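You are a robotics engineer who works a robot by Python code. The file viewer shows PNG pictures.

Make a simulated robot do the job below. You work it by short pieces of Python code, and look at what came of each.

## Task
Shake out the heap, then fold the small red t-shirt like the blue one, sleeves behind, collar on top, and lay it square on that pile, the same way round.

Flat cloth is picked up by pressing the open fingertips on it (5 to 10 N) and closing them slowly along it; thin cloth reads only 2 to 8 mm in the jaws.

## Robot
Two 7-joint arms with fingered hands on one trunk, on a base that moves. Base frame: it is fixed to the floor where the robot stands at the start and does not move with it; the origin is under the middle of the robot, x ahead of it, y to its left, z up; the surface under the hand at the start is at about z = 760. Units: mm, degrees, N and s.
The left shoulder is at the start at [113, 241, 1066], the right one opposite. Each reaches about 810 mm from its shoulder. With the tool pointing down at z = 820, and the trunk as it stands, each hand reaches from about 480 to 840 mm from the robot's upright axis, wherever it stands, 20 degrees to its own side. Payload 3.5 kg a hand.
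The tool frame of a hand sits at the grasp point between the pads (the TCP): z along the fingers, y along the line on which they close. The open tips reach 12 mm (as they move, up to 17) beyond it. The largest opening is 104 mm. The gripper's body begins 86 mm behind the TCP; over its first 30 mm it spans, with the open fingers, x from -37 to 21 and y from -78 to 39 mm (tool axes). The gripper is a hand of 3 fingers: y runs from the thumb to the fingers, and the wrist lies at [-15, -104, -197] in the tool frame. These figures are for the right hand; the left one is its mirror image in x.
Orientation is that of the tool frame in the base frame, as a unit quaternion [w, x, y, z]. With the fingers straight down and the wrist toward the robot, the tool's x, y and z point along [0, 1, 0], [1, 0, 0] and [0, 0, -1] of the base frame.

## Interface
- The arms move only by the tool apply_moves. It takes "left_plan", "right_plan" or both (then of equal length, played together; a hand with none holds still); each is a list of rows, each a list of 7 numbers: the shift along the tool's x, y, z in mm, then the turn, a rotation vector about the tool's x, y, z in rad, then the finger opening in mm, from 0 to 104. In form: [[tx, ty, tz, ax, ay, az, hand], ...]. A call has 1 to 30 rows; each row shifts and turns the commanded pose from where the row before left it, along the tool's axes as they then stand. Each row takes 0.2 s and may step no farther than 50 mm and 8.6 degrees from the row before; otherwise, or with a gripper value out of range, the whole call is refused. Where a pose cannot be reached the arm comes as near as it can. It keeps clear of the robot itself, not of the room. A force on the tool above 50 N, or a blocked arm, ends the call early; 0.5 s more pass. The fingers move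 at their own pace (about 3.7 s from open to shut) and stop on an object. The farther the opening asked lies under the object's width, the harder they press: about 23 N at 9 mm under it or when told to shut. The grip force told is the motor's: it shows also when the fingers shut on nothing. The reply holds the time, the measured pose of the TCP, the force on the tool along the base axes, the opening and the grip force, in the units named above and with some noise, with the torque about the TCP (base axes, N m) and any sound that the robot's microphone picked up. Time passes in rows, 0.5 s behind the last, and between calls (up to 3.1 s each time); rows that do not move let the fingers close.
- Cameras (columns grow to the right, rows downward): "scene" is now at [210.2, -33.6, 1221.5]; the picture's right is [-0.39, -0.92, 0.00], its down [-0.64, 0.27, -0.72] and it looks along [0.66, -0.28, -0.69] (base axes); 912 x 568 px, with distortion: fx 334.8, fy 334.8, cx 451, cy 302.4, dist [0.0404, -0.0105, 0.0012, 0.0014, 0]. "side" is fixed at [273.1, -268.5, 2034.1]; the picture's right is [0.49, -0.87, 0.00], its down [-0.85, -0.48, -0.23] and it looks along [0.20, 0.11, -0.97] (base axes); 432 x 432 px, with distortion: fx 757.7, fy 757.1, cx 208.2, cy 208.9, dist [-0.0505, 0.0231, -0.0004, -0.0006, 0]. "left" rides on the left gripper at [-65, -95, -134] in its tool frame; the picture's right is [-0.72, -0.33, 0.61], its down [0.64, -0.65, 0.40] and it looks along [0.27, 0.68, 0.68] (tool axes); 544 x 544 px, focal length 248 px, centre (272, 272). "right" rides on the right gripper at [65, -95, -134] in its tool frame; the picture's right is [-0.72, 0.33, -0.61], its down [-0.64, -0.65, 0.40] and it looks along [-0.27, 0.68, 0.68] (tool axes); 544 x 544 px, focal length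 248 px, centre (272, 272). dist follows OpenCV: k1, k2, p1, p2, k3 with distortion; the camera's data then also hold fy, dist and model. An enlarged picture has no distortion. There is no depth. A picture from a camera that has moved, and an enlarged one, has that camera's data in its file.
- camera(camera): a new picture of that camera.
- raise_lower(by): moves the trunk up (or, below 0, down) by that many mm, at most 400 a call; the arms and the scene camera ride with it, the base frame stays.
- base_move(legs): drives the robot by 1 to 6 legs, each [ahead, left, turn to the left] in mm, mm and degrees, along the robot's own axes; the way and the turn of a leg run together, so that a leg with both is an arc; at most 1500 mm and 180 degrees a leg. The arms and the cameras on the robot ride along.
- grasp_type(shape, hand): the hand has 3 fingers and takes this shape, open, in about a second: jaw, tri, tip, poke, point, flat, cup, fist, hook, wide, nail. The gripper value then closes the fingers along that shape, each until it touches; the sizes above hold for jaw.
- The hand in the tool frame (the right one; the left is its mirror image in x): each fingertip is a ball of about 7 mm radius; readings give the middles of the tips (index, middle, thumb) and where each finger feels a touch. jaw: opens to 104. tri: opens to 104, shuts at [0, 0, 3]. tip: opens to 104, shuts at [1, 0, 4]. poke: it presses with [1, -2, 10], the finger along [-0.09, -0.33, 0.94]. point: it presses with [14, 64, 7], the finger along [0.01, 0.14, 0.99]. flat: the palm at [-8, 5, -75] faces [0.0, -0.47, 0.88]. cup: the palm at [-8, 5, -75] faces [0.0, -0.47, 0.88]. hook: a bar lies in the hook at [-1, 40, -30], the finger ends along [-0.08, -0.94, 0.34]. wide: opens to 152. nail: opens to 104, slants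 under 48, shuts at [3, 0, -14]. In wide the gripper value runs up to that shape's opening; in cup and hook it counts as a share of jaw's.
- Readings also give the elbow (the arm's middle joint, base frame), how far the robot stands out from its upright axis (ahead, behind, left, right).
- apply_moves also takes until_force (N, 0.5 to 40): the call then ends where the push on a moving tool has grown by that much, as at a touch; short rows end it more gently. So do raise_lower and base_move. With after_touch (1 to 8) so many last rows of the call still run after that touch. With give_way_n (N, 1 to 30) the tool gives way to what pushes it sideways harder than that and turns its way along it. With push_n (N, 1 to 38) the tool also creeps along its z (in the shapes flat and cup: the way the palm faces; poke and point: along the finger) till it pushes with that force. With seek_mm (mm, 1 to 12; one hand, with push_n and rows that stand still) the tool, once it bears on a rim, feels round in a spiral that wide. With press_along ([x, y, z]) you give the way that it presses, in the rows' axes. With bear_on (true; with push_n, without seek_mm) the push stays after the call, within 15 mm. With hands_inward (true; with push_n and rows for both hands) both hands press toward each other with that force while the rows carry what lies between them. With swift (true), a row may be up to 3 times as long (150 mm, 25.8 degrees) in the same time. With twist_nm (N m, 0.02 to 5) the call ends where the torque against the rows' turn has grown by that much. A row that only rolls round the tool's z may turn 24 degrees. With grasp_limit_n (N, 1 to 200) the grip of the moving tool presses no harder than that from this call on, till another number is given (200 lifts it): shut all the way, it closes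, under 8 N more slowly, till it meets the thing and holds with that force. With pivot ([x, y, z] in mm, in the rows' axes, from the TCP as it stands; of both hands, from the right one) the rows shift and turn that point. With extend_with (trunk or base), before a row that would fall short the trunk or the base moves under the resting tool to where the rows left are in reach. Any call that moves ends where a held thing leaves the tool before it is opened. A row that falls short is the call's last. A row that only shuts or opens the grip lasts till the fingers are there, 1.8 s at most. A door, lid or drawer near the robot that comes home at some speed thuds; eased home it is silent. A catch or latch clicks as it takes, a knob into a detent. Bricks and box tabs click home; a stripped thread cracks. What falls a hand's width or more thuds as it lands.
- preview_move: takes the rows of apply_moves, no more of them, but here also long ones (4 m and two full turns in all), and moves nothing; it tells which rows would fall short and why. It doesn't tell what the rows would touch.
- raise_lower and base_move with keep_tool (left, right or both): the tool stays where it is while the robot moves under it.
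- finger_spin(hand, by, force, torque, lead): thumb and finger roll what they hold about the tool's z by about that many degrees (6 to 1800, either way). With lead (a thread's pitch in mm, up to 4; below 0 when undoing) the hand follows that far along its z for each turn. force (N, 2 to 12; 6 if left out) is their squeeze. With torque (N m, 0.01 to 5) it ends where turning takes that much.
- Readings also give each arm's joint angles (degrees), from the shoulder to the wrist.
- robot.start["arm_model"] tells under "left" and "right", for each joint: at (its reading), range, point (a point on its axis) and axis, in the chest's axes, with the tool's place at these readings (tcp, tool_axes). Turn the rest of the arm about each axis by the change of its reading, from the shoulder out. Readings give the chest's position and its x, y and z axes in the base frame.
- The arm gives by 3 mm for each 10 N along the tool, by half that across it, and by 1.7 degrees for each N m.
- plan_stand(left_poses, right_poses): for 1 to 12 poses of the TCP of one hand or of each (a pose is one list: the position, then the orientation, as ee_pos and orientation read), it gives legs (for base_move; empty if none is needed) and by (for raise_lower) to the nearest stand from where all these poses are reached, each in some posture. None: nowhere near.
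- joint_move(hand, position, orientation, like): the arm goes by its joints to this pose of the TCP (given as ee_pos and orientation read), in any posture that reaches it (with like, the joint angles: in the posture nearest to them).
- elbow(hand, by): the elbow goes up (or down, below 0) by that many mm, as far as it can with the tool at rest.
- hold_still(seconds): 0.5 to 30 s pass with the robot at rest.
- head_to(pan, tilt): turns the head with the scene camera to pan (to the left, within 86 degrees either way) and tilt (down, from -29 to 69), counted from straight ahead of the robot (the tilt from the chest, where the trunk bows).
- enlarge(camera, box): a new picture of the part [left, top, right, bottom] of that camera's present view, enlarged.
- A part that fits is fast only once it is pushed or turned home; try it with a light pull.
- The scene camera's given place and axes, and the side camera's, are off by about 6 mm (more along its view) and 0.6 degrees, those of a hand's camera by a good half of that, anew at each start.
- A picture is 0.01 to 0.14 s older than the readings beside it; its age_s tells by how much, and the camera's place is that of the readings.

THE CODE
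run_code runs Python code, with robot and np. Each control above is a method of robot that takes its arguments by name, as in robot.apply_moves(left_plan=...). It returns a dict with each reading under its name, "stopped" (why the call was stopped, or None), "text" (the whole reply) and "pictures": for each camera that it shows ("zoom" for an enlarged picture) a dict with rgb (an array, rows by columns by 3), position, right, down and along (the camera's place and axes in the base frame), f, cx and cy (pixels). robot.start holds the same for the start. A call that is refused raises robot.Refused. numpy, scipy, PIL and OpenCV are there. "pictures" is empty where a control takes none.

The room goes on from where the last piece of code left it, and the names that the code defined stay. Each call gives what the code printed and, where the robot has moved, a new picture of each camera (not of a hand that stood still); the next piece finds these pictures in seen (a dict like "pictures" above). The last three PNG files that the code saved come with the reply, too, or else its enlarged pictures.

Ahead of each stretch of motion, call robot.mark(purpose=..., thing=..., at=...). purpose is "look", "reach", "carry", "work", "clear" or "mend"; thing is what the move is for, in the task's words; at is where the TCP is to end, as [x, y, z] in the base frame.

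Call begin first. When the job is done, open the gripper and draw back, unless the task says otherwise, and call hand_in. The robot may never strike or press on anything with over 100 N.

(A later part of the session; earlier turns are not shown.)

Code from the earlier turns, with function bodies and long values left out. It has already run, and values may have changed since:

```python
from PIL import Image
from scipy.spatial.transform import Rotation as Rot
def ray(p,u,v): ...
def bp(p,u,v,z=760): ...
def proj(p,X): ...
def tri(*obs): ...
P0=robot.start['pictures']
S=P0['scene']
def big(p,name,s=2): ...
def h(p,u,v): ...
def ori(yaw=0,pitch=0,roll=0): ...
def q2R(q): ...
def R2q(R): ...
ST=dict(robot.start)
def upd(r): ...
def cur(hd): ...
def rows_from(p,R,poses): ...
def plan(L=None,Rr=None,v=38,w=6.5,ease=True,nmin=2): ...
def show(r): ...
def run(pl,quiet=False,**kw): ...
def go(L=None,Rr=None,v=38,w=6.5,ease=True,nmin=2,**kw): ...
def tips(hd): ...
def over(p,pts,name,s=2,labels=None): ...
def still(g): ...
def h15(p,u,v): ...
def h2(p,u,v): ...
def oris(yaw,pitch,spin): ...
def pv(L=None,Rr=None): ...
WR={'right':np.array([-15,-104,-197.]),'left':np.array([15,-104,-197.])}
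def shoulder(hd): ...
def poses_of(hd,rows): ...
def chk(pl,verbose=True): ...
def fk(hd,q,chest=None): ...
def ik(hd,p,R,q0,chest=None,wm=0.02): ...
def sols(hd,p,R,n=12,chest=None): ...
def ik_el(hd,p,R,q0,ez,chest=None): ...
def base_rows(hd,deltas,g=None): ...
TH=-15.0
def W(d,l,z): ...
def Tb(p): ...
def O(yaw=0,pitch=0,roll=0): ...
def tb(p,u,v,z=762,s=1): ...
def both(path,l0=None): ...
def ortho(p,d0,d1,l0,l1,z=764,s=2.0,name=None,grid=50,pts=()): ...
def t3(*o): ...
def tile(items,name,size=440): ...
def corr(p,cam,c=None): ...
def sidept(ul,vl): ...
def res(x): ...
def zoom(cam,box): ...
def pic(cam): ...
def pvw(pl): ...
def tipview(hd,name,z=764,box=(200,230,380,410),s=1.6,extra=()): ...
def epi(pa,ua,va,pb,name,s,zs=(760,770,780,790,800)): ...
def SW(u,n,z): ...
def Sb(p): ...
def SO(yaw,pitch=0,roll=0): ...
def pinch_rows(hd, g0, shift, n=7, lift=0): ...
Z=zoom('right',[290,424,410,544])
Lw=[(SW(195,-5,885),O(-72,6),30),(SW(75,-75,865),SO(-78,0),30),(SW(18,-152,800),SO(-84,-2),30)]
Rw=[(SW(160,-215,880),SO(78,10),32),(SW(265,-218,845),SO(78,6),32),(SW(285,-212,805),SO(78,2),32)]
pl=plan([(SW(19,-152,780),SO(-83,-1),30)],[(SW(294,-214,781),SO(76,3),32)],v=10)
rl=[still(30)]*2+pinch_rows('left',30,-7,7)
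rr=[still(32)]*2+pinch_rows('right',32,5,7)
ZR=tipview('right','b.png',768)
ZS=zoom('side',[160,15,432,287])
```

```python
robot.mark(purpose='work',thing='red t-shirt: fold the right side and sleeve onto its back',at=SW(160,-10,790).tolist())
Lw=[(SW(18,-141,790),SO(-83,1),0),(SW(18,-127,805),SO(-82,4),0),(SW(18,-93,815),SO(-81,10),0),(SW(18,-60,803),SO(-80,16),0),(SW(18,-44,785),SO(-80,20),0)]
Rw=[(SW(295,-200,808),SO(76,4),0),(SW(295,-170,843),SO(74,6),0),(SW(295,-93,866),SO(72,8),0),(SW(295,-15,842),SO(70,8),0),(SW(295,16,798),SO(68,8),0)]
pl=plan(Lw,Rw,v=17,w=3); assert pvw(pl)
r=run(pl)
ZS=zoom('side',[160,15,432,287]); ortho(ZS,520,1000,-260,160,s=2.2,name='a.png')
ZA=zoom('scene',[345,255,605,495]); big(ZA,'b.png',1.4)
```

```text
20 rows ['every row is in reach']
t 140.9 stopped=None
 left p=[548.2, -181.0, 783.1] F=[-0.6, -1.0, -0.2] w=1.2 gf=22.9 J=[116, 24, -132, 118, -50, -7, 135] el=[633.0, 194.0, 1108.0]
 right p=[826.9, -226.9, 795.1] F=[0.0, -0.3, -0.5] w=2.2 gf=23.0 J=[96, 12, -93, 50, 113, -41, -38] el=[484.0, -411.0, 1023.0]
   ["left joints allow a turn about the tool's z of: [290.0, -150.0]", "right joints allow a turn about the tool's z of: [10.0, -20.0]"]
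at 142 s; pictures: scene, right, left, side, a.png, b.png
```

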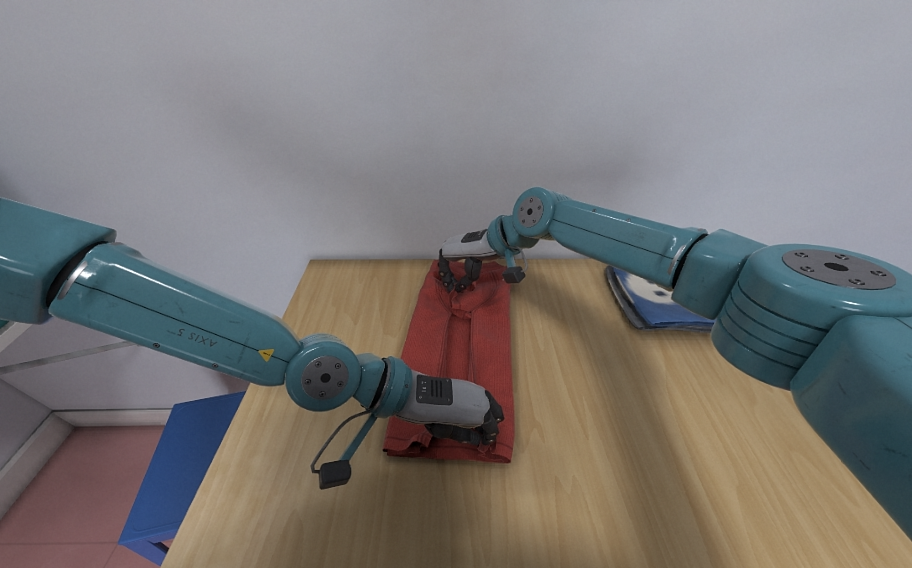

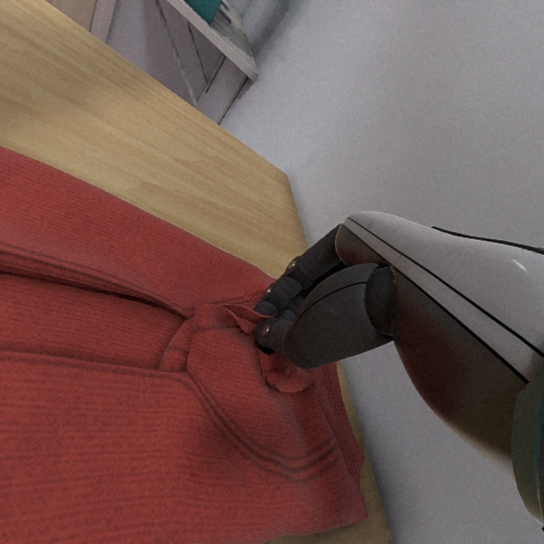

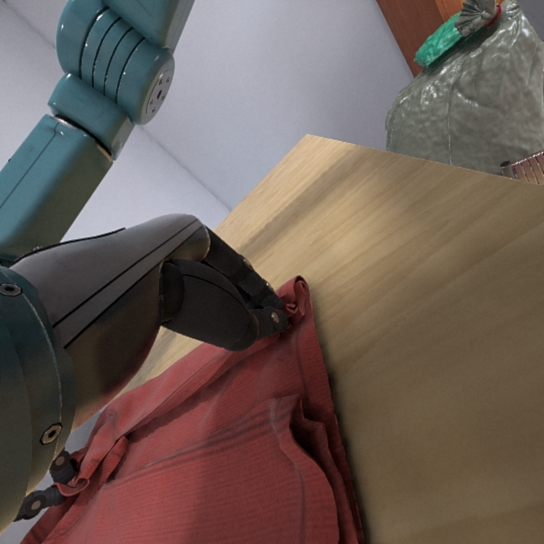

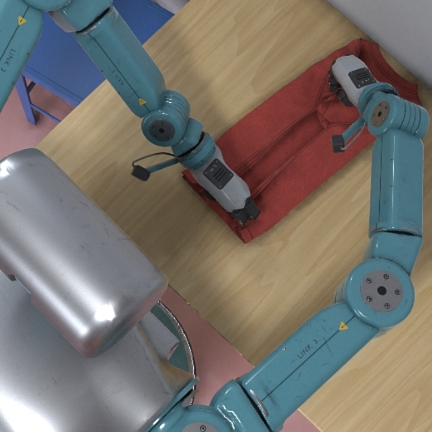

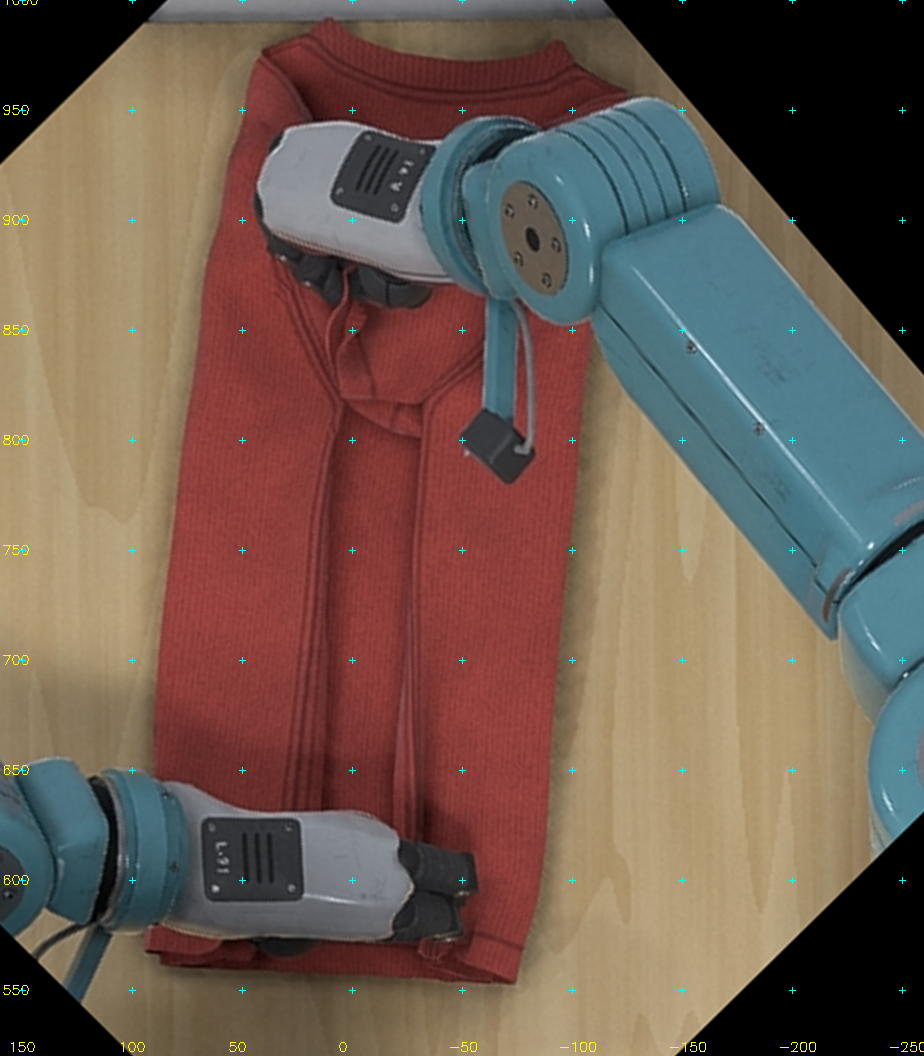

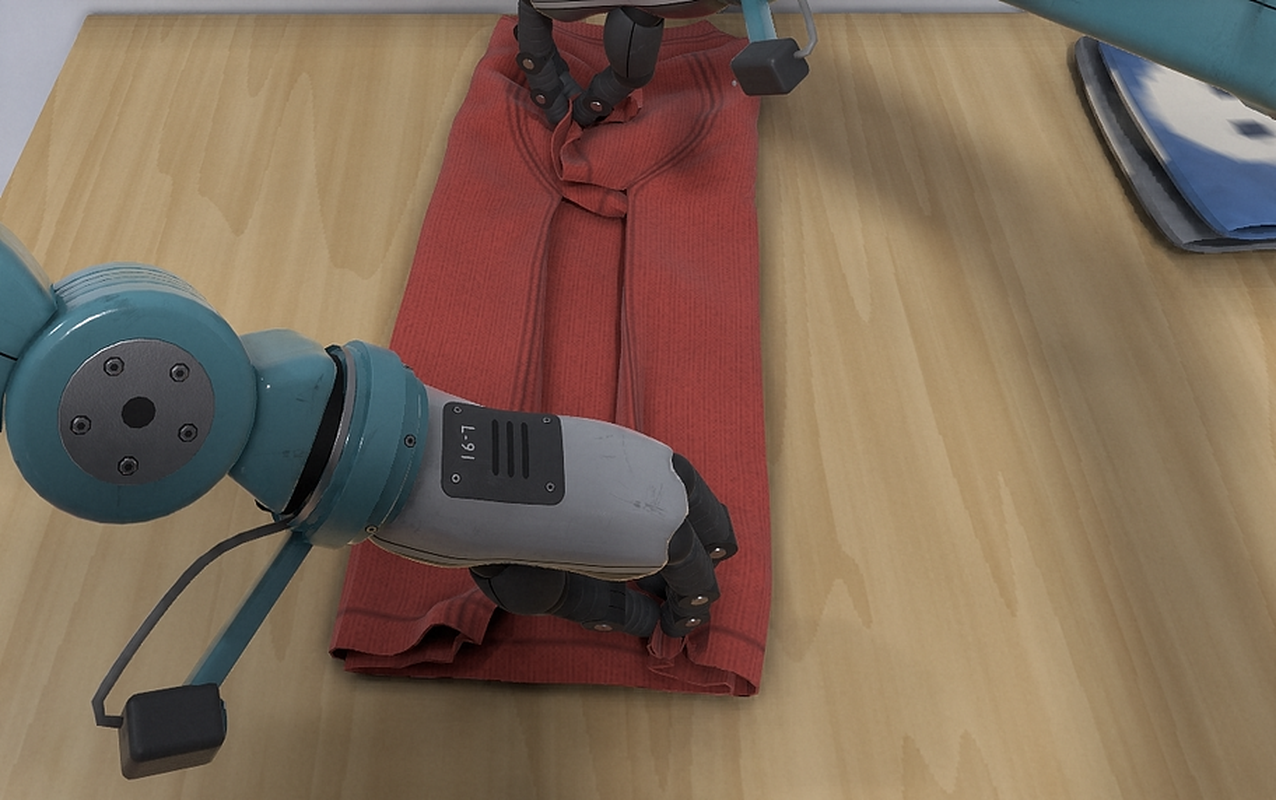

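```python
def pose(p,R): return [*map(float,p),*R2q(R)]
for yl,yr,pl_,pr_ in [(90,90,0,10),(60,85,10,15),(45,80,10,15),(30,70,10,20),(10,80,10,15)]:
    r=robot.plan_stand(left_poses=[pose(W(797,-520,815),O(yl,pl_)),pose(W(797,-345,1010),O(yl,pl_))],right_poses=[pose(W(925,-520,815),O(yr,pr_)),pose(W(925,-345,1010),O(yr,pr_))])
    print(yl,yr,r['text'].split('\n')[:3])
```

```text
90 90 ['legs: [[525.0, -900.0, 0.0], [0.0, 0.0, 60.0]]', 'by: 0.0']
60 85 ['legs: [[525.0, -900.0, 0.0], [0.0, 0.0, 60.0]]', 'by: 100.0']
45 80 ['legs: [[525.0, -900.0, 0.0], [0.0, 0.0, 60.0]]', 'by: 100.0']
30 70 ['legs: [[525.0, -900.0, 0.0], [0.0, 0.0, 60.0]]', 'by: 100.0']
10 80 ['legs: [[525.0, -825.0, 0.0], [0.0, 0.0, 60.0]]', 'by: 100.0']
at 144 s; pictures: scene, side
```

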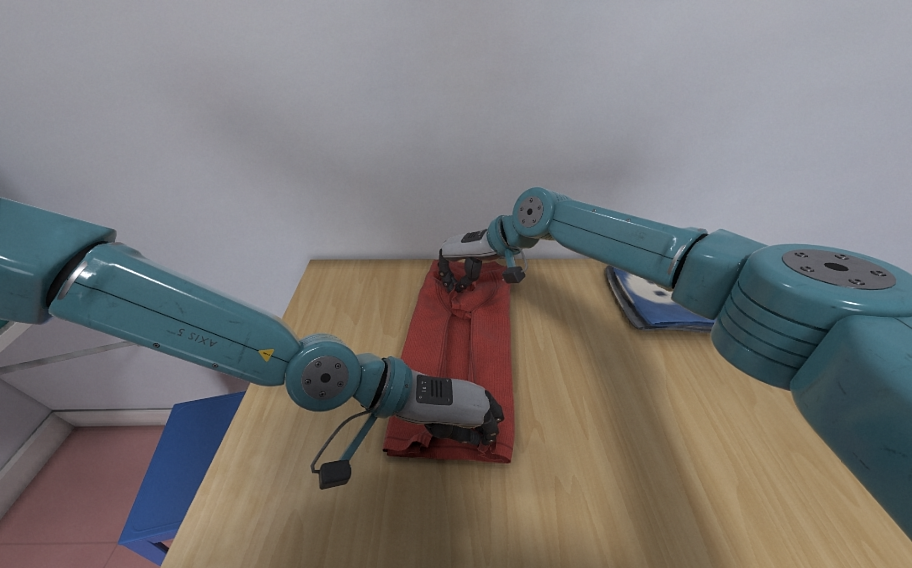

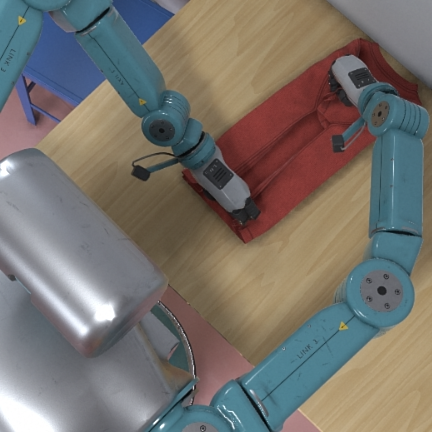

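```python
def chest_for(d,l,h,dz=0):
    bx,by,bh=ST['robot x, y, heading']; Rb=Rot.from_euler('z',bh,degrees=True)
    c=Rb.inv().apply(np.array(ST['chest position'])-[bx,by,0]); A=Rb.inv().as_matrix()@np.array(ST['chest axes']).T
    Rn=Rot.from_euler('z',h+TH,degrees=True); return W(d,l,dz)+Rn.apply(c),Rn.as_matrix()@A
def wd(hd,p,R,ch): return np.linalg.norm(p+R.apply(WR[hd])-(ch[0]+ch[1]@np.array([20,240.5 if hd=='left' else -240.5,0])))
for j4 in (2,15,25,35):
    P=fk('left',[90,20,-90,j4,0,0,0])[2]; print(j4,np.linalg.norm(P[5]-P[1]))
for d0,l0,h in [(200,-400,0),(200,-400,15),(200,-450,10),(200,-450,25),(200,-520,10),(200,-520,20),(200,-520,35),(230,-450,15),(230,-520,20)]:
    ch=chest_for(d0,l0,h)
    print(d0,l0,h,'R',[(y,p_,int(wd('right',W(925,-520,815),O(y,p_),ch)),int(wd('right',W(925,-345,1010),O(y,p_),ch))) for y,p_ in[(90,10),(70,15),(55,25),(40,25)]],
      'L',[(y,p_,int(wd('left',W(797,-520,815),O(y,p_),ch))) for y,p_ in[(60,5),(40,15),(20,15),(0,15),(-30,15)]])
Lp_=corr(P0['left'],'left')
print('bag',[Tb(bp(corr(S,'scene'),u,v,z)) for u,v,z in[(728,510,20),(798,505,20),(745,565,20)]])
```

```text
2 580.8312059043636
15 582.4614900714919
25 578.6253975884466
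35 570.3924326072206
200 -400 0 R [(90, 10, 632, 656), (70, 15, 582, 601), (55, 25, 538, 545), (40, 25, 501, 519)] L [(60, 5, 622), (40, 15, 584), (20, 15, 533), (0, 15, 492), (-30, 15, 464)]
200 -400 15 R [(90, 10, 578, 593), (70, 15, 529, 538), (55, 25, 486, 482), (40, 25, 447, 453)] L [(60, 5, 683), (40, 15, 642), (20, 15, 592), (0, 15, 553), (-30, 15, 529)]
200 -450 10 R [(90, 10, 593, 626), (70, 15, 543, 571), (55, 25, 498, 516), (40, 25, 463, 492)] L [(60, 5, 629), (40, 15, 587), (20, 15, 538), (0, 15, 501), (-30, 15, 481)]
200 -450 25 R [(90, 10, 545, 566), (70, 15, 496, 511), (55, 25, 453, 455), (40, 25, 415, 429)] L [(60, 5, 686), (40, 15, 642), (20, 15, 595), (0, 15, 560), (-30, 15, 545)]
200 -520 10 R [(90, 10, 598, 650), (70, 15, 547, 596), (55, 25, 502, 542), (40, 25, 471, 523)] L [(60, 5, 583), (40, 15, 540), (20, 15, 493), (0, 15, 460), (-30, 15, 450)]
200 -520 20 R [(90, 10, 561, 607), (70, 15, 510, 553), (55, 25, 465, 499), (40, 25, 433, 479)] L [(60, 5, 624), (40, 15, 580), (20, 15, 534), (0, 15, 502), (-30, 15, 495)]
200 -520 35 R [(90, 10, 518, 551), (70, 15, 468, 496), (55, 25, 425, 440), (40, 25, 389, 418)] L [(60, 5, 680), (40, 15, 633), (20, 15, 590), (0, 15, 561), (-30, 15, 558)]
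230 -450 15 R [(90, 10, 545, 577), (70, 15, 496, 522), (55, 25, 452, 466), (40, 25, 416, 443)] L [(60, 5, 627), (40, 15, 585), (20, 15, 536), (0, 15, 498), (-30, 15, 478)]
230 -520 20 R [(90, 10, 531, 580), (70, 15, 480, 526), (55, 25, 436, 472), (40, 25, 404, 453)] L [(60, 5, 601), (40, 15, 557), (20, 15, 510), (0, 15, 477), (-30, 15, 468)]
bag [array([ 432.9, -872.1,   20. ]), array([  420.8, -1095. ,    20. ]), array([ 304.7, -820.5,   20. ])]
at 144 s; pictures: none, as the robot has not moved
```

```python
robot.mark(purpose='work',thing='red t-shirt: slide the strip clear of the wall',at=SW(100,-10,780).tolist())
r=go([(SW(18,-47,777),SO(-80,20),0)],[(SW(295,16,782),SO(68,8),0)],v=4,ease=False,until_force=3)
dv=SW(-60,0,0)-SW(0,0,0); fr=np.array([0,0,0,.05,.1,.14,.14,.14,.14,.14,.1,.05])
pl={k:base_rows(k,[dv*f for f in fr]) for k in('left','right')}; assert pvw(pl)
r=run(pl,push_n=3)
ZS=zoom('side',[135,15,432,312]); ortho(ZS,480,1000,-260,160,s=2,name='a.png')
```

```text
t 145.4 stopped=None
 left p=[546.7, -184.8, 777.7] F=[-0.4, 0.1, -0.1] w=1.2 gf=23.4 J=[114, 24, -131, 116, -51, -6, 134] el=[634.0, 193.0, 1098.0]
 right p=[827.4, -227.7, 782.1] F=[0.1, 0.1, 0.4] w=2.5 gf=23.3 J=[94, 12, -93, 48, 112, -40, -39] el=[484.0, -408.0, 1015.0]
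   ["left joints allow a turn about the tool's z of: [290.0, -150.0]", "right joints allow a turn about the tool's z of: [10.0, -10.0]"]
12 rows ['every row is in reach']
t 148.6 stopped=None
 left p=[491.5, -165.1, 772.7] F=[1.9, -0.9, 4.1] w=1.2 gf=23.3 J=[119, 19, -140, 128, -42, -22, 128] el=[632.0, 167.0, 1121.0]
 right p=[772.8, -204.0, 775.8] F=[1.0, -0.2, 2.9] w=2.5 gf=22.6 J=[98, 21, -102, 73, 99, -30, -16] el=[465.0, -452.0, 1031.0]
   ["left joints allow a turn about the tool's z of: [220.0, -30.0]", "right joints allow a turn about the tool's z of: [0.0, -50.0]"]
at 149 s; pictures: scene, right, left, side, a.png
```

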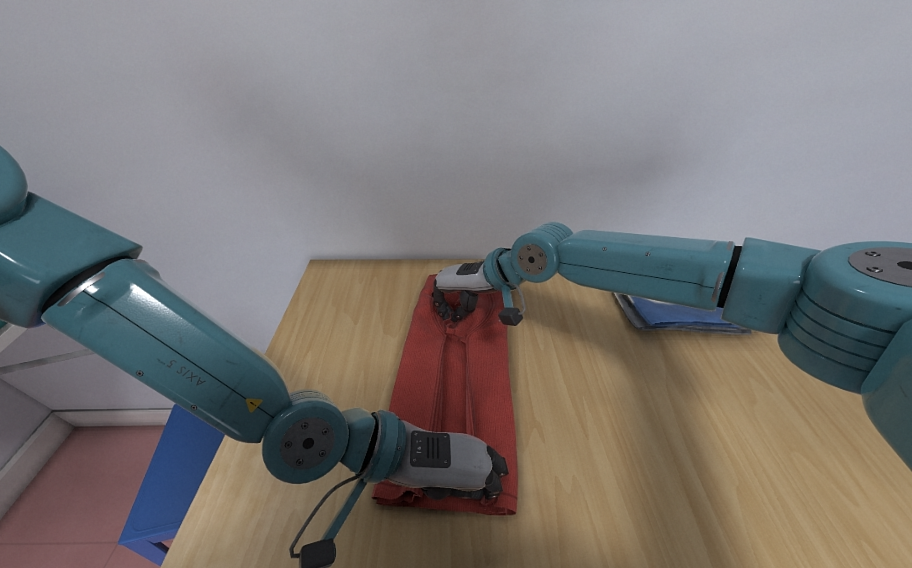

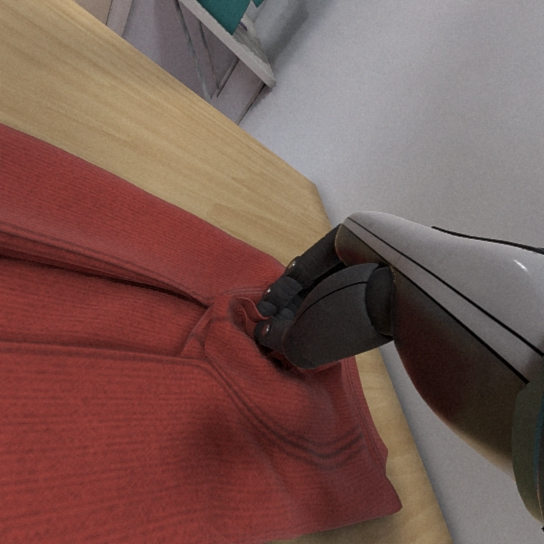

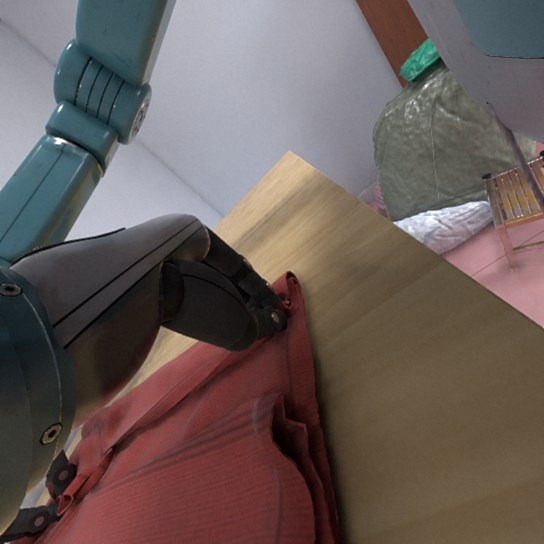

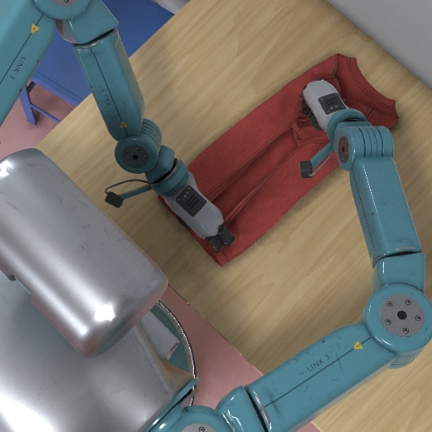

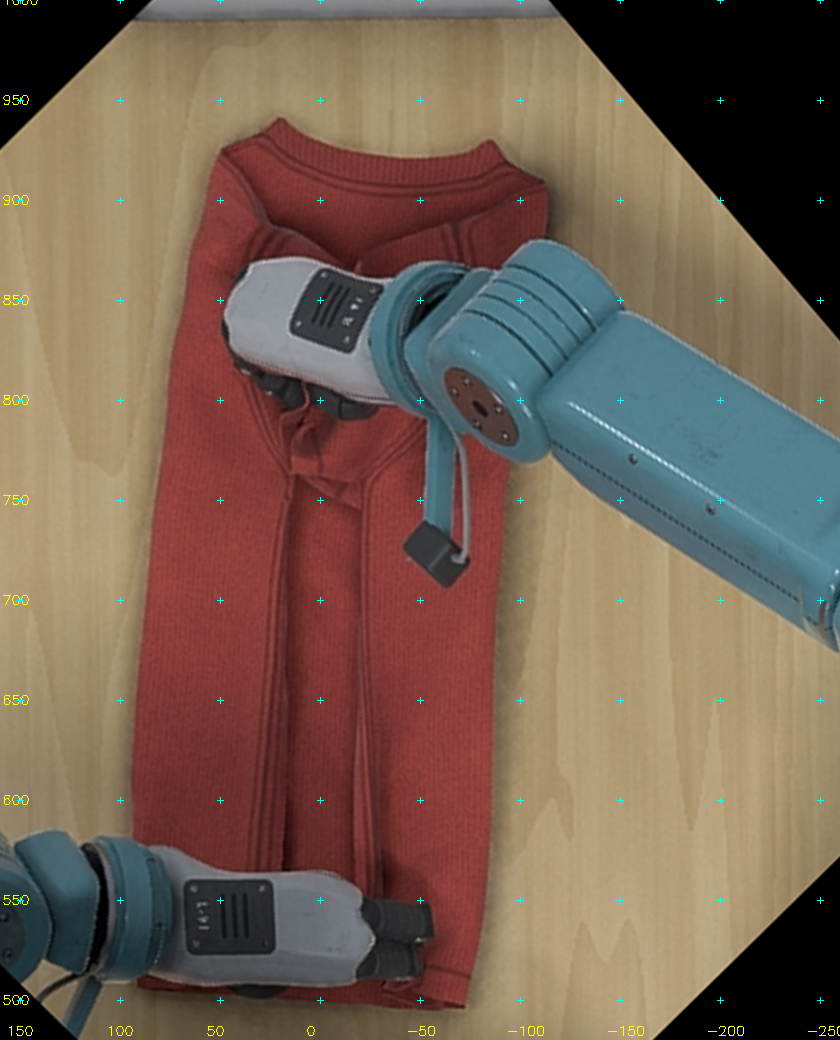

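```python
C0=np.array([501.,9.]); TS=-5.5
pL=Sb(cur('left')[0]); pR=Sb(cur('right')[0]); print(pL,pR)
RL=cur('left')[1];RR=cur('right')[1]
robot.mark(purpose='clear',thing='red t-shirt: let go of the right side',at=SW(160,0,830).tolist())
rows={'left':rows_from(*cur('left'),[(SW(*(pL+[0,a,b])),RL,g) for a,b,g in[(0,4,0),(0,7,10),(2,8,18),(7,9,22),(14,11,22),(22,16,24),(28,30,26)]]),
'right':rows_from(*cur('right'),[(SW(*(pR+[0,a,b])),RR,g) for a,b,g in[(0,5,0),(0,10,10),(2,12,18),(7,13,22),(14,15,22),(22,20,24),(28,34,26)]])}
assert pvw(rows); run(rows,quiet=True)
Lw=[(SW(90,50,850),SO(-62,16),32),(SW(290,85,865),SO(-34,10),36),(SW(400,72,815),SO(-18,4),36)]
Rw=[(SW(310,10,850),SO(56,8),32),(SW(370,-60,860),SO(32,6),36),(SW(400,-74,815),SO(18,4),36)]
pl=plan(Lw,Rw,v=34); assert pvw(pl)
robot.mark(purpose='reach',thing='red t-shirt, both shoulder corners',at=SW(400,0,778).tolist())
r=run(pl)
ZL=tipview('left','a.png',768); ZR=tipview('right','b.png',768)
ZA=zoom('scene',[335,255,575,525]); big(ZA,'c.png',1.5)
```

```text
[ 20.4 -39.5 772.7] [297.5  22.6 775.8]
7 rows ['every row is in reach']
15 rows ['every row is in reach']
t 154.3 stopped=None
 left p=[885.6, -193.6, 815.2] F=[-0.2, -0.5, 0.2] w=34.7 gf=0.1 J=[112, 6, -121, 52, 95, -32, 30] el=[629.0, 95.0, 1086.0]
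 right p=[834.7, -330.0, 814.9] F=[0.1, 0.5, -0.3] w=35.6 gf=0.0 J=[111, 19, -115, 68, 72, -40, 52] el=[471.0, -448.0, 1086.0]
   ["left joints allow a turn about the tool's z of: [30.0, -60.0]", "right joints allow a turn about the tool's z of: [70.0, -50.0]"]
at 154 s; pictures: scene, right, left, side, a.png, b.png, c.png
```

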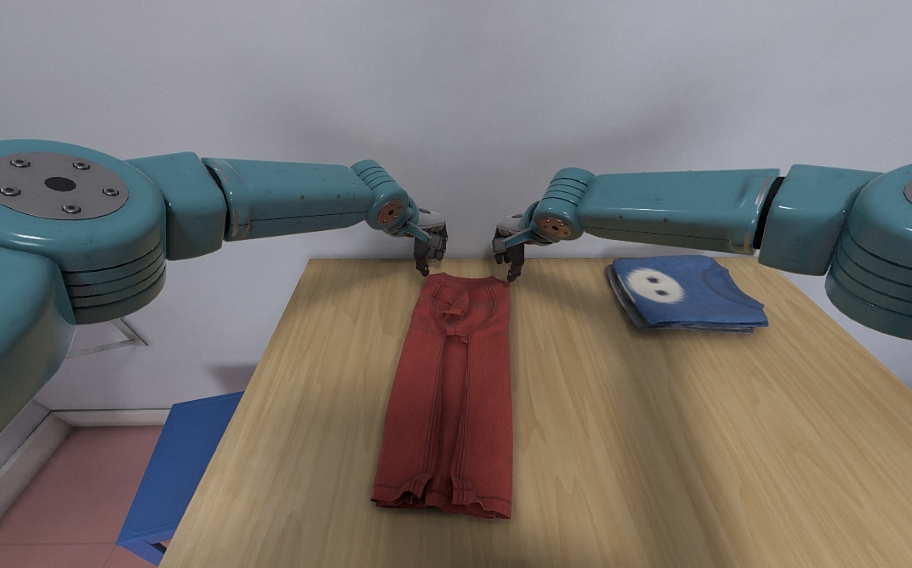

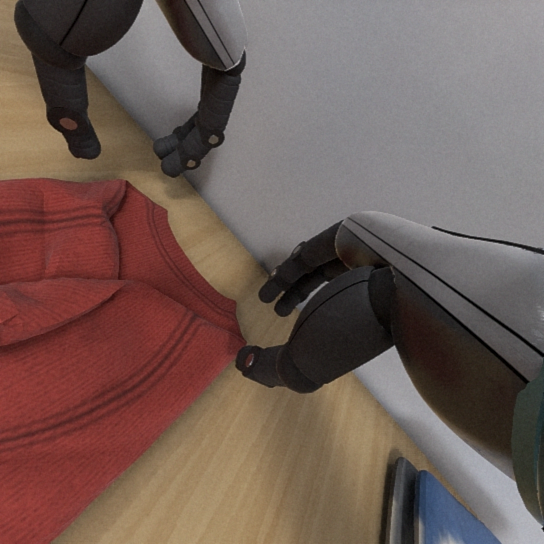

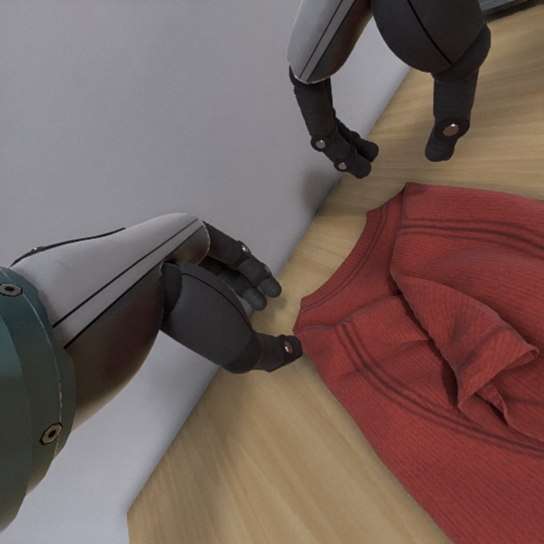

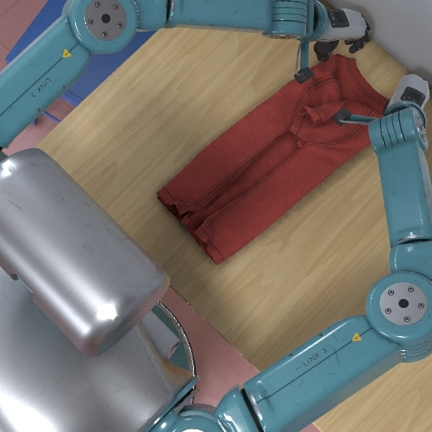

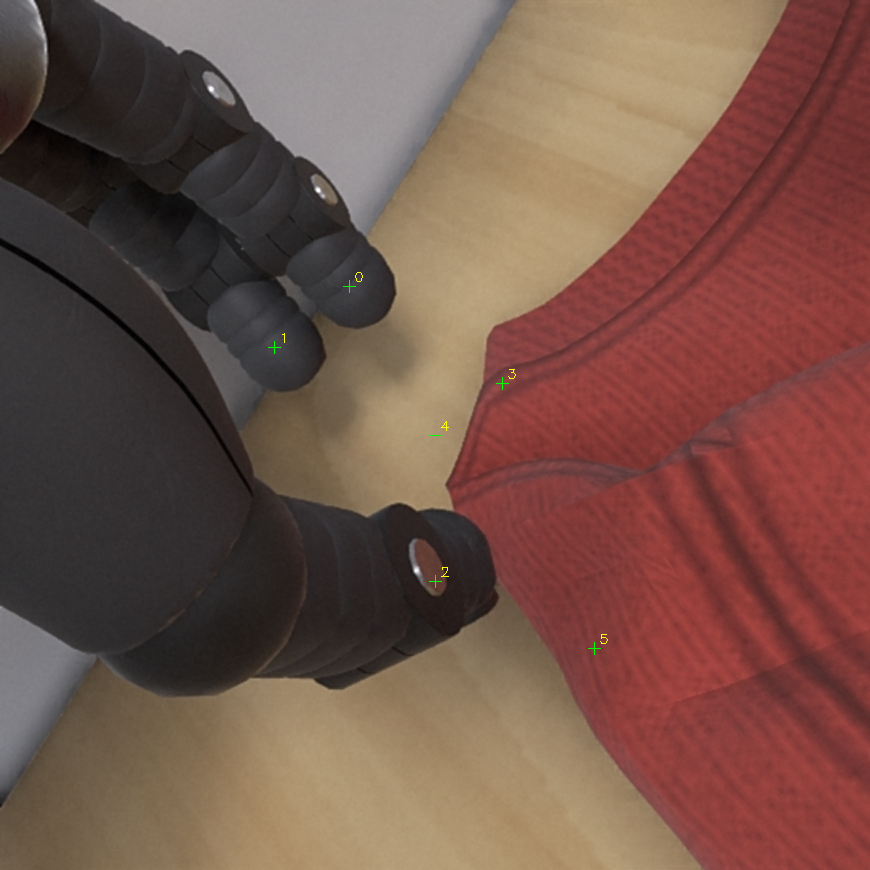

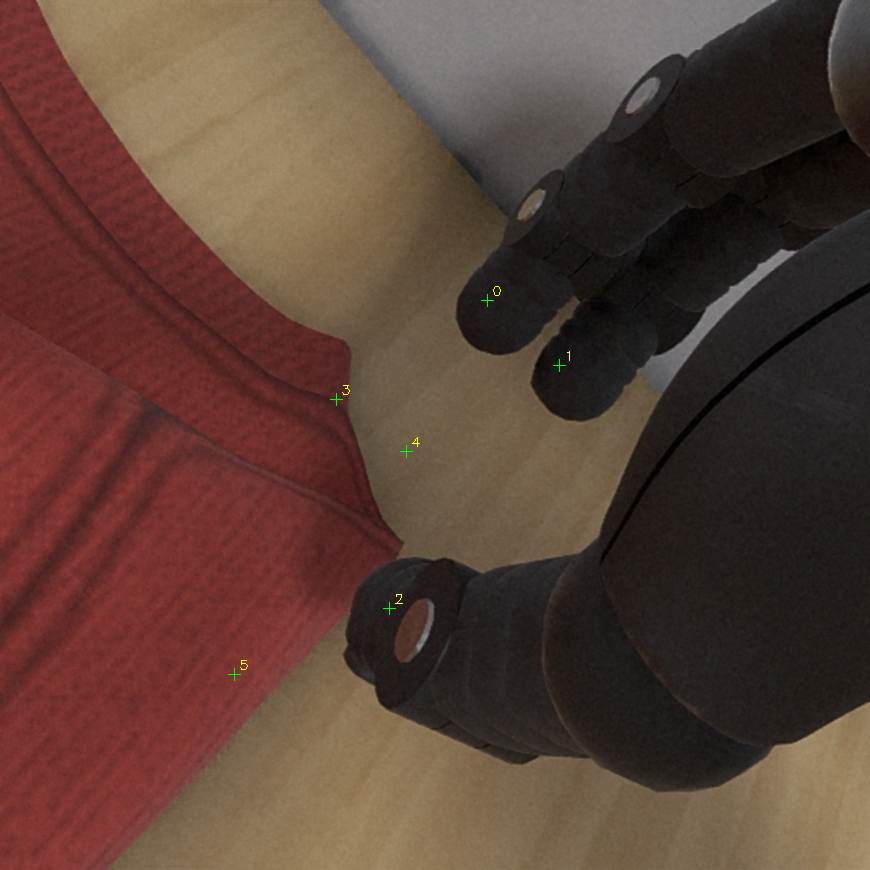

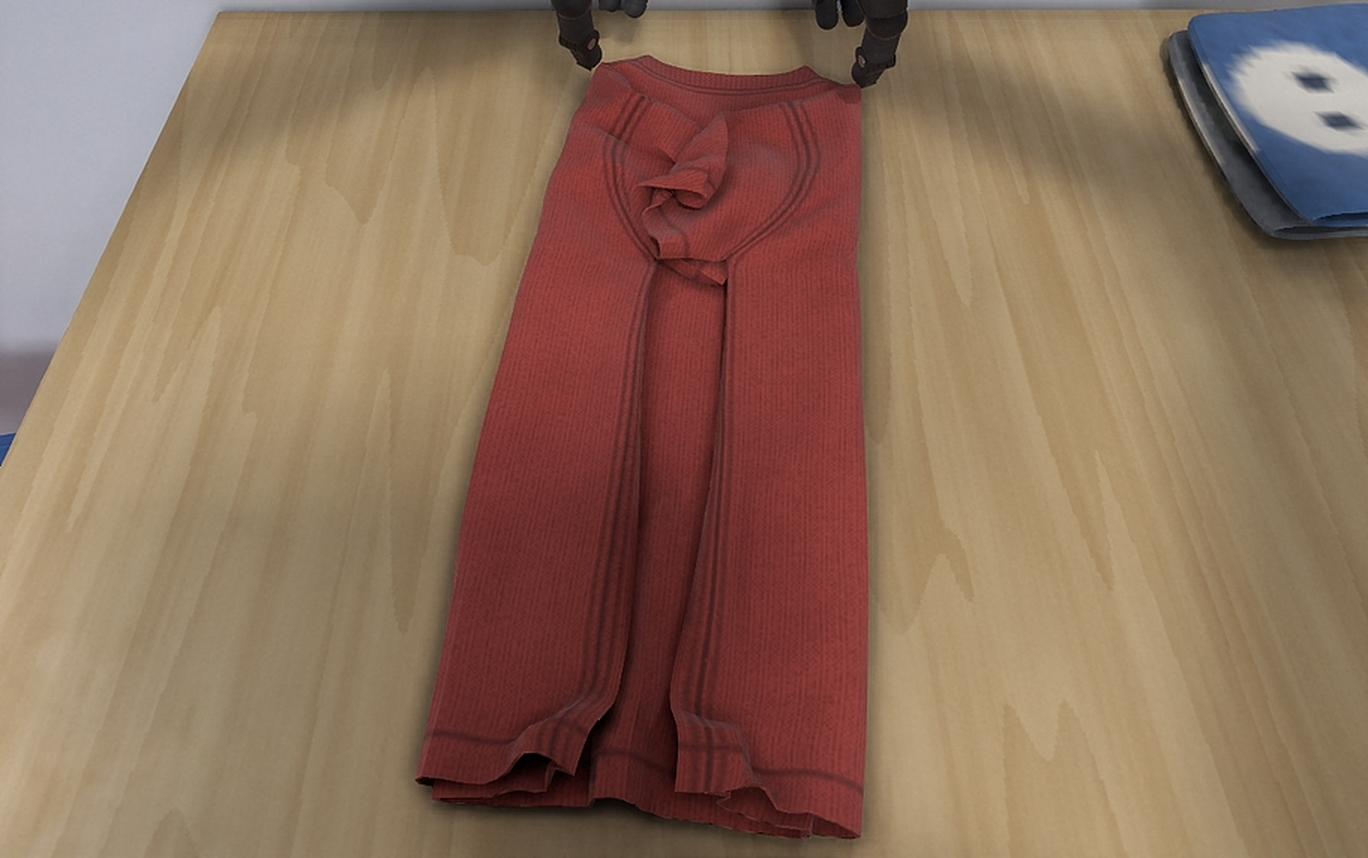

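```python
PL=corr(seen['left'],'left'); PR=corr(seen['right'],'right')
def s3(*o):
    X,e=tri(*[(p,u/s,v/s) for p,u,v,s in o]); return Sb(X),e
print('L corner',s3((ZL,447,486,1.6),(PR,125,180,1),(ZA,600,63,1.5)))
print('R corner',s3((ZR,403,543,1.6),(PL,407,183,1),(ZA,860,87,1.5)))
print('L tip',s3((ZL,492,327,1.6),(PR,166,208,1),(ZA,645,56,1.5)))
print('R tip',s3((ZR,348,343,1.6),(PL,368,211,1),(ZA,806,66,1.5)))
print('cuff',s3((PL,538,352,1),(ZA,703,192,1.5)), s3((PL,391,274,1),(PR,127,285,1),(ZA,723,115,1.5)))
for n,uv in dict(hl=(432,800),hl2=(416,779),hr=(861,838)).items(): print(n,Sb(bp(ZA,uv[0]/1.5,uv[1]/1.5,763)))
ZS=zoom('side',[135,15,432,312]); ortho(ZS,480,1000,-260,160,s=2,name='a.png',pts=[Tb(SW(u,n,0)) for u in(0,200,400) for n in(-90,0,90)])
```

```text
L corner (array([409.6,  78.3, 776.3]), [1.7, 0.6, 1.3])
R corner (array([419.2, -88. , 760.8]), [1.1, 0.2, 1.0])
L tip (array([434.3,  52.4, 764.5]), [1.5, 1.2, 1.9])
R tip (array([438. , -53.3, 759.7]), [0.9, 0.4, 0.9])
cuff (array([288.7,   5.4, 790.8]), [0.4, 0.4]) (array([361.6,  -0.9, 782.2]), [5.0, 4.4, 1.0])
hl [ -4.2  83.8 763. ]
hl2 [  2.1  91.6 763. ]
hr [ -1.4 -75.  763. ]
at 154 s; pictures: a.png
```

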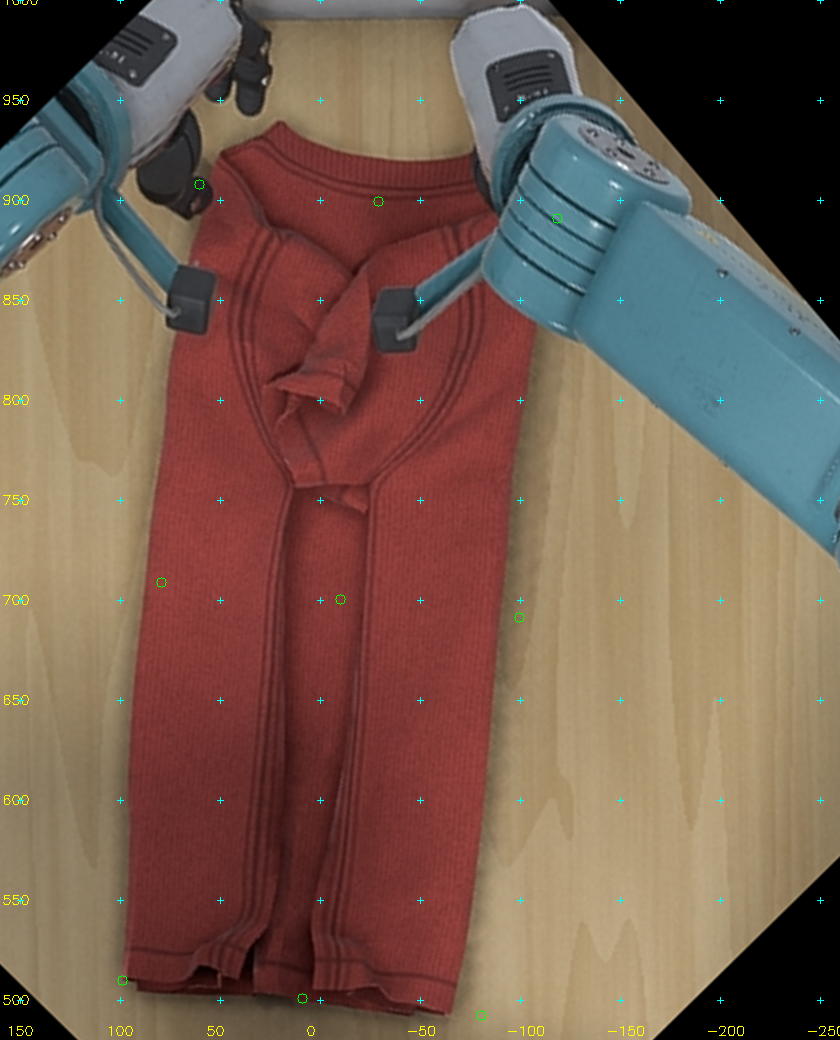

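```python
pl=plan([(SW(408,68,782),SO(-14,0),30)],[(SW(414,-74,782),SO(14,0),30)],v=12); assert pvw(pl); run(pl,quiet=True)
r=go([(SW(408,68,772),SO(-14,0),30)],[(SW(414,-74,772),SO(14,0),30)],v=2.5,ease=False,until_force=3,quiet=True)
print(Sb(tips('left')),Sb(tips('right')))
rl=[still(30)]*2+pinch_rows('left',30,-7,7); rr=[still(30)]*2+pinch_rows('right',30,-7,7)
r=run({'left':rl,'right':rr},push_n=4)
print(Sb(tips('left')),Sb(tips('right')))
ZL=tipview('left','a.png',768); ZR=tipview('right','b.png',768)
```

```text
5 rows ['every row is in reach']
[[428.6  56.4 771.3]
 [432.   73.6 772.1]
 [386.5  73.8 772. ]] [[433.7 -63.3 772.2]
 [438.1 -80.2 772.3]
 [391.4 -79.3 772.7]]
t 160.5 stopped=None
 left p=[887.8, -196.5, 772.7] F=[1.1, -1.0, 4.4] w=5.6 gf=23.4 J=[104, 1, -119, 40, 96, -36, 27] el=[621.0, 65.9, 1049.0]
 right p=[840.9, -334.2, 775.3] F=[-0.8, 0.7, 5.1] w=0.0 gf=22.7 J=[105, 14, -113, 57, 75, -42, 48] el=[484.0, -423.0, 1057.0]
   ["left joints allow a turn about the tool's z of: [10.0, -40.0]", "right joints allow a turn about the tool's z of: [50.0, -40.0]"]
[[409.1  60.9 769.3]
 [411.5  79.  769.1]
 [402.7  70.8 773.5]] [[406.  -69.9 772.9]
 [409.3 -85.3 771.4]
 [398.1 -78.3 771. ]]
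at 161 s; pictures: scene, right, left, side, a.png, b.png
```

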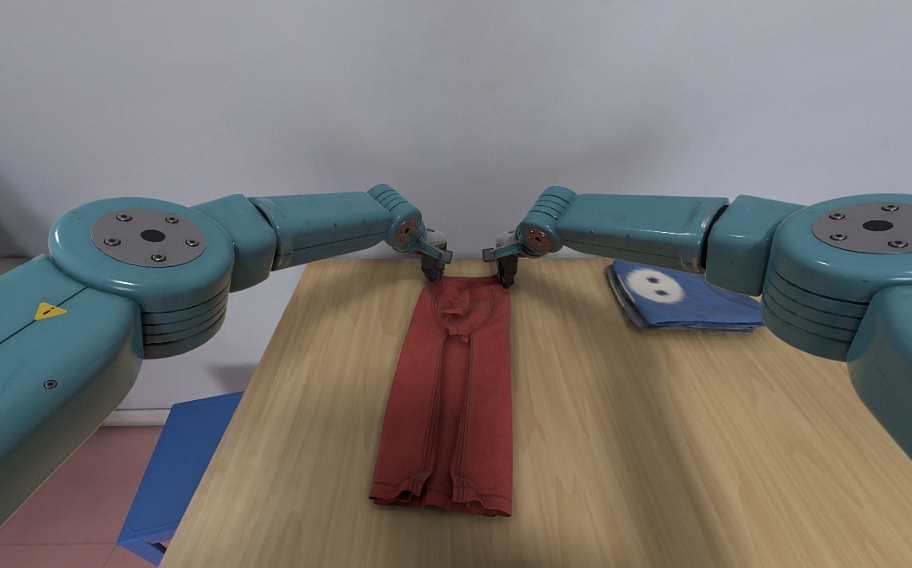

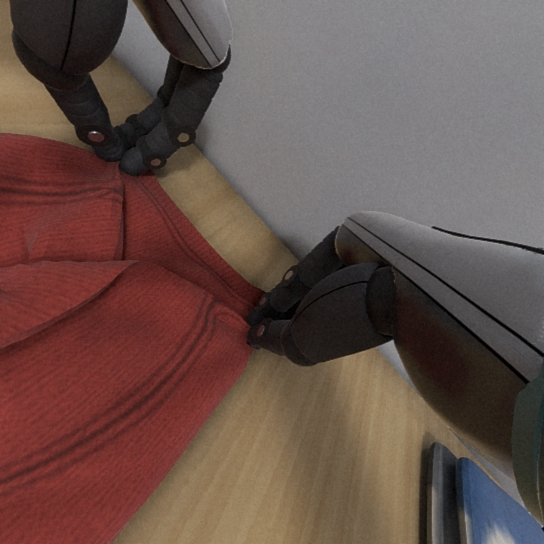

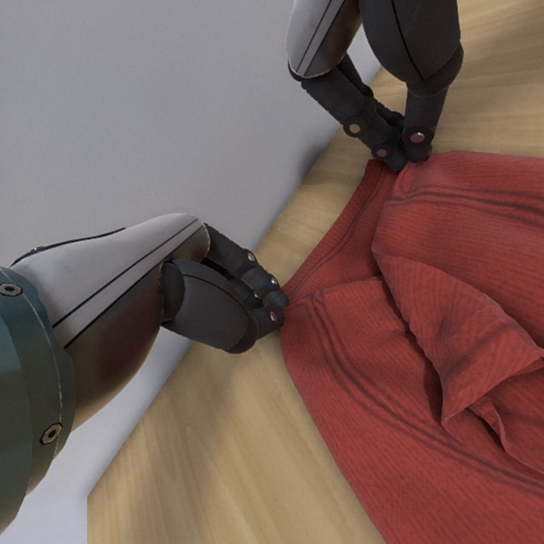

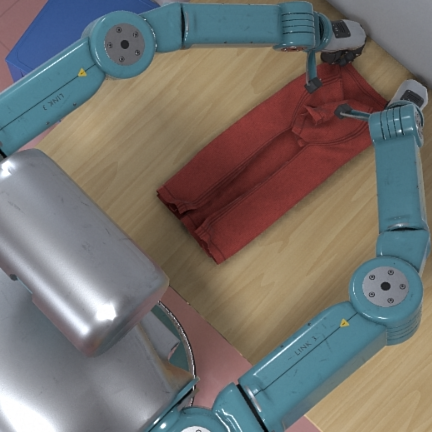

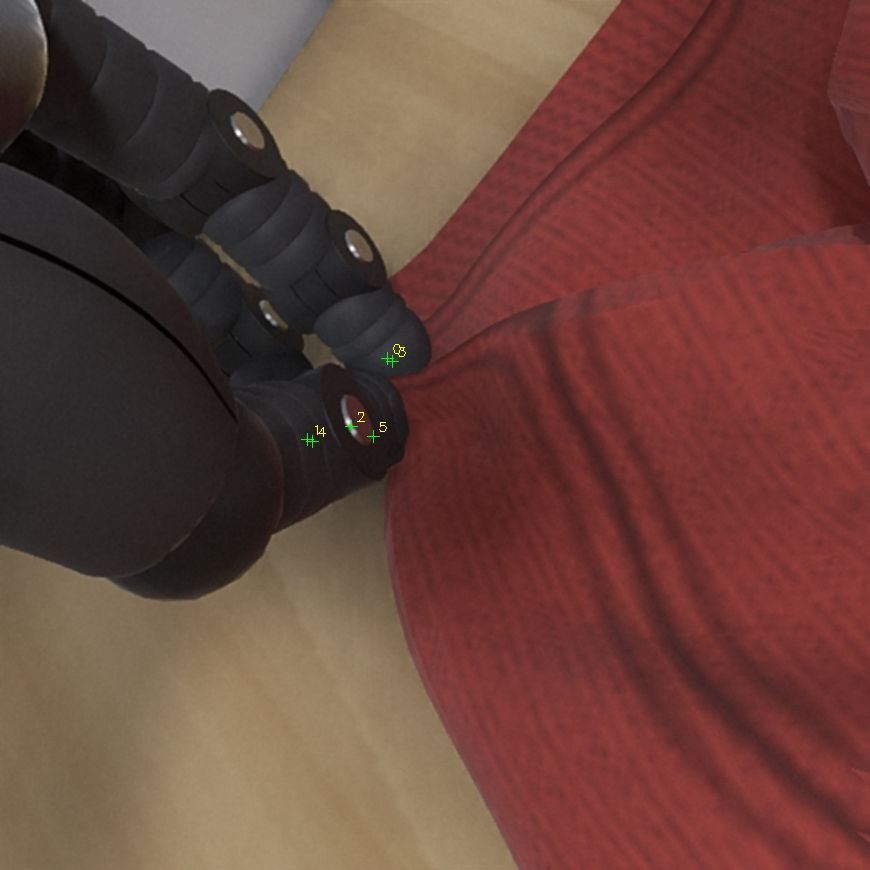

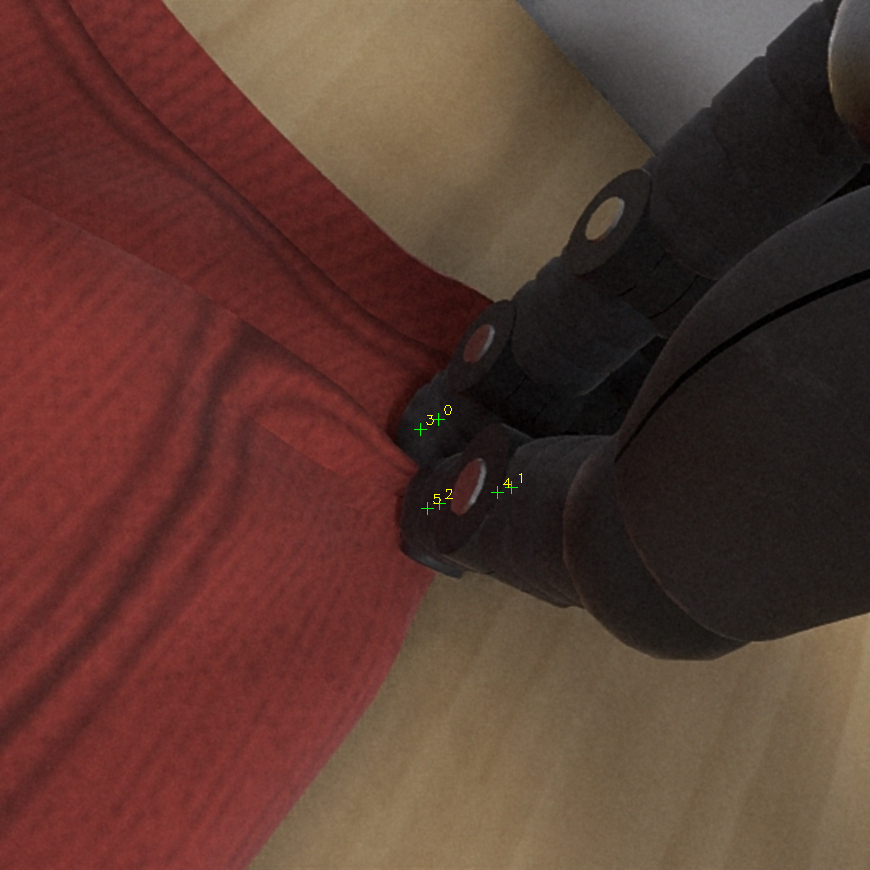

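```python
robot.mark(purpose='work',thing='red t-shirt: fold the collar end over onto the hem',at=SW(25,0,790).tolist())
r=go([(SW(396,69,803),SO(-14,0),0)],[(SW(398,-75,803),SO(14,0),0)],v=12)
ZL=zoom('left',[220,240,380,400]); ZR=zoom('right',[164,240,324,400]); 
ZL2=zoom('left',[330,100,460,230]); ZR2=zoom('right',[70,100,200,230])
Image.fromarray(np.concatenate([ZL['rgb'],ZR['rgb']],1)).resize((1632,816)).save('a.png'); Image.fromarray(np.concatenate([ZR2['rgb'],ZL2['rgb']],1)).resize((1632,816)).save('b.png')
```

```text
t 162.3 stopped=None
 left p=[880.5, -195.7, 800.5] F=[0.4, -0.7, 0.1] w=2.5 gf=22.8 J=[109, 3, -119, 47, 95, -38, 31] el=[625.0, 78.0, 1072.0]
 right p=[833.3, -331.4, 801.2] F=[0.0, 0.2, -0.4] w=0.0 gf=22.8 J=[109, 17, -112, 63, 74, -45, 50] el=[478.0, -436.0, 1075.0]
   ["left joints allow a turn about the tool's z of: [20.0, -50.0]", "right joints allow a turn about the tool's z of: [60.0, -50.0]"]
at 163 s; pictures: scene, right, left, side, a.png, b.png
```

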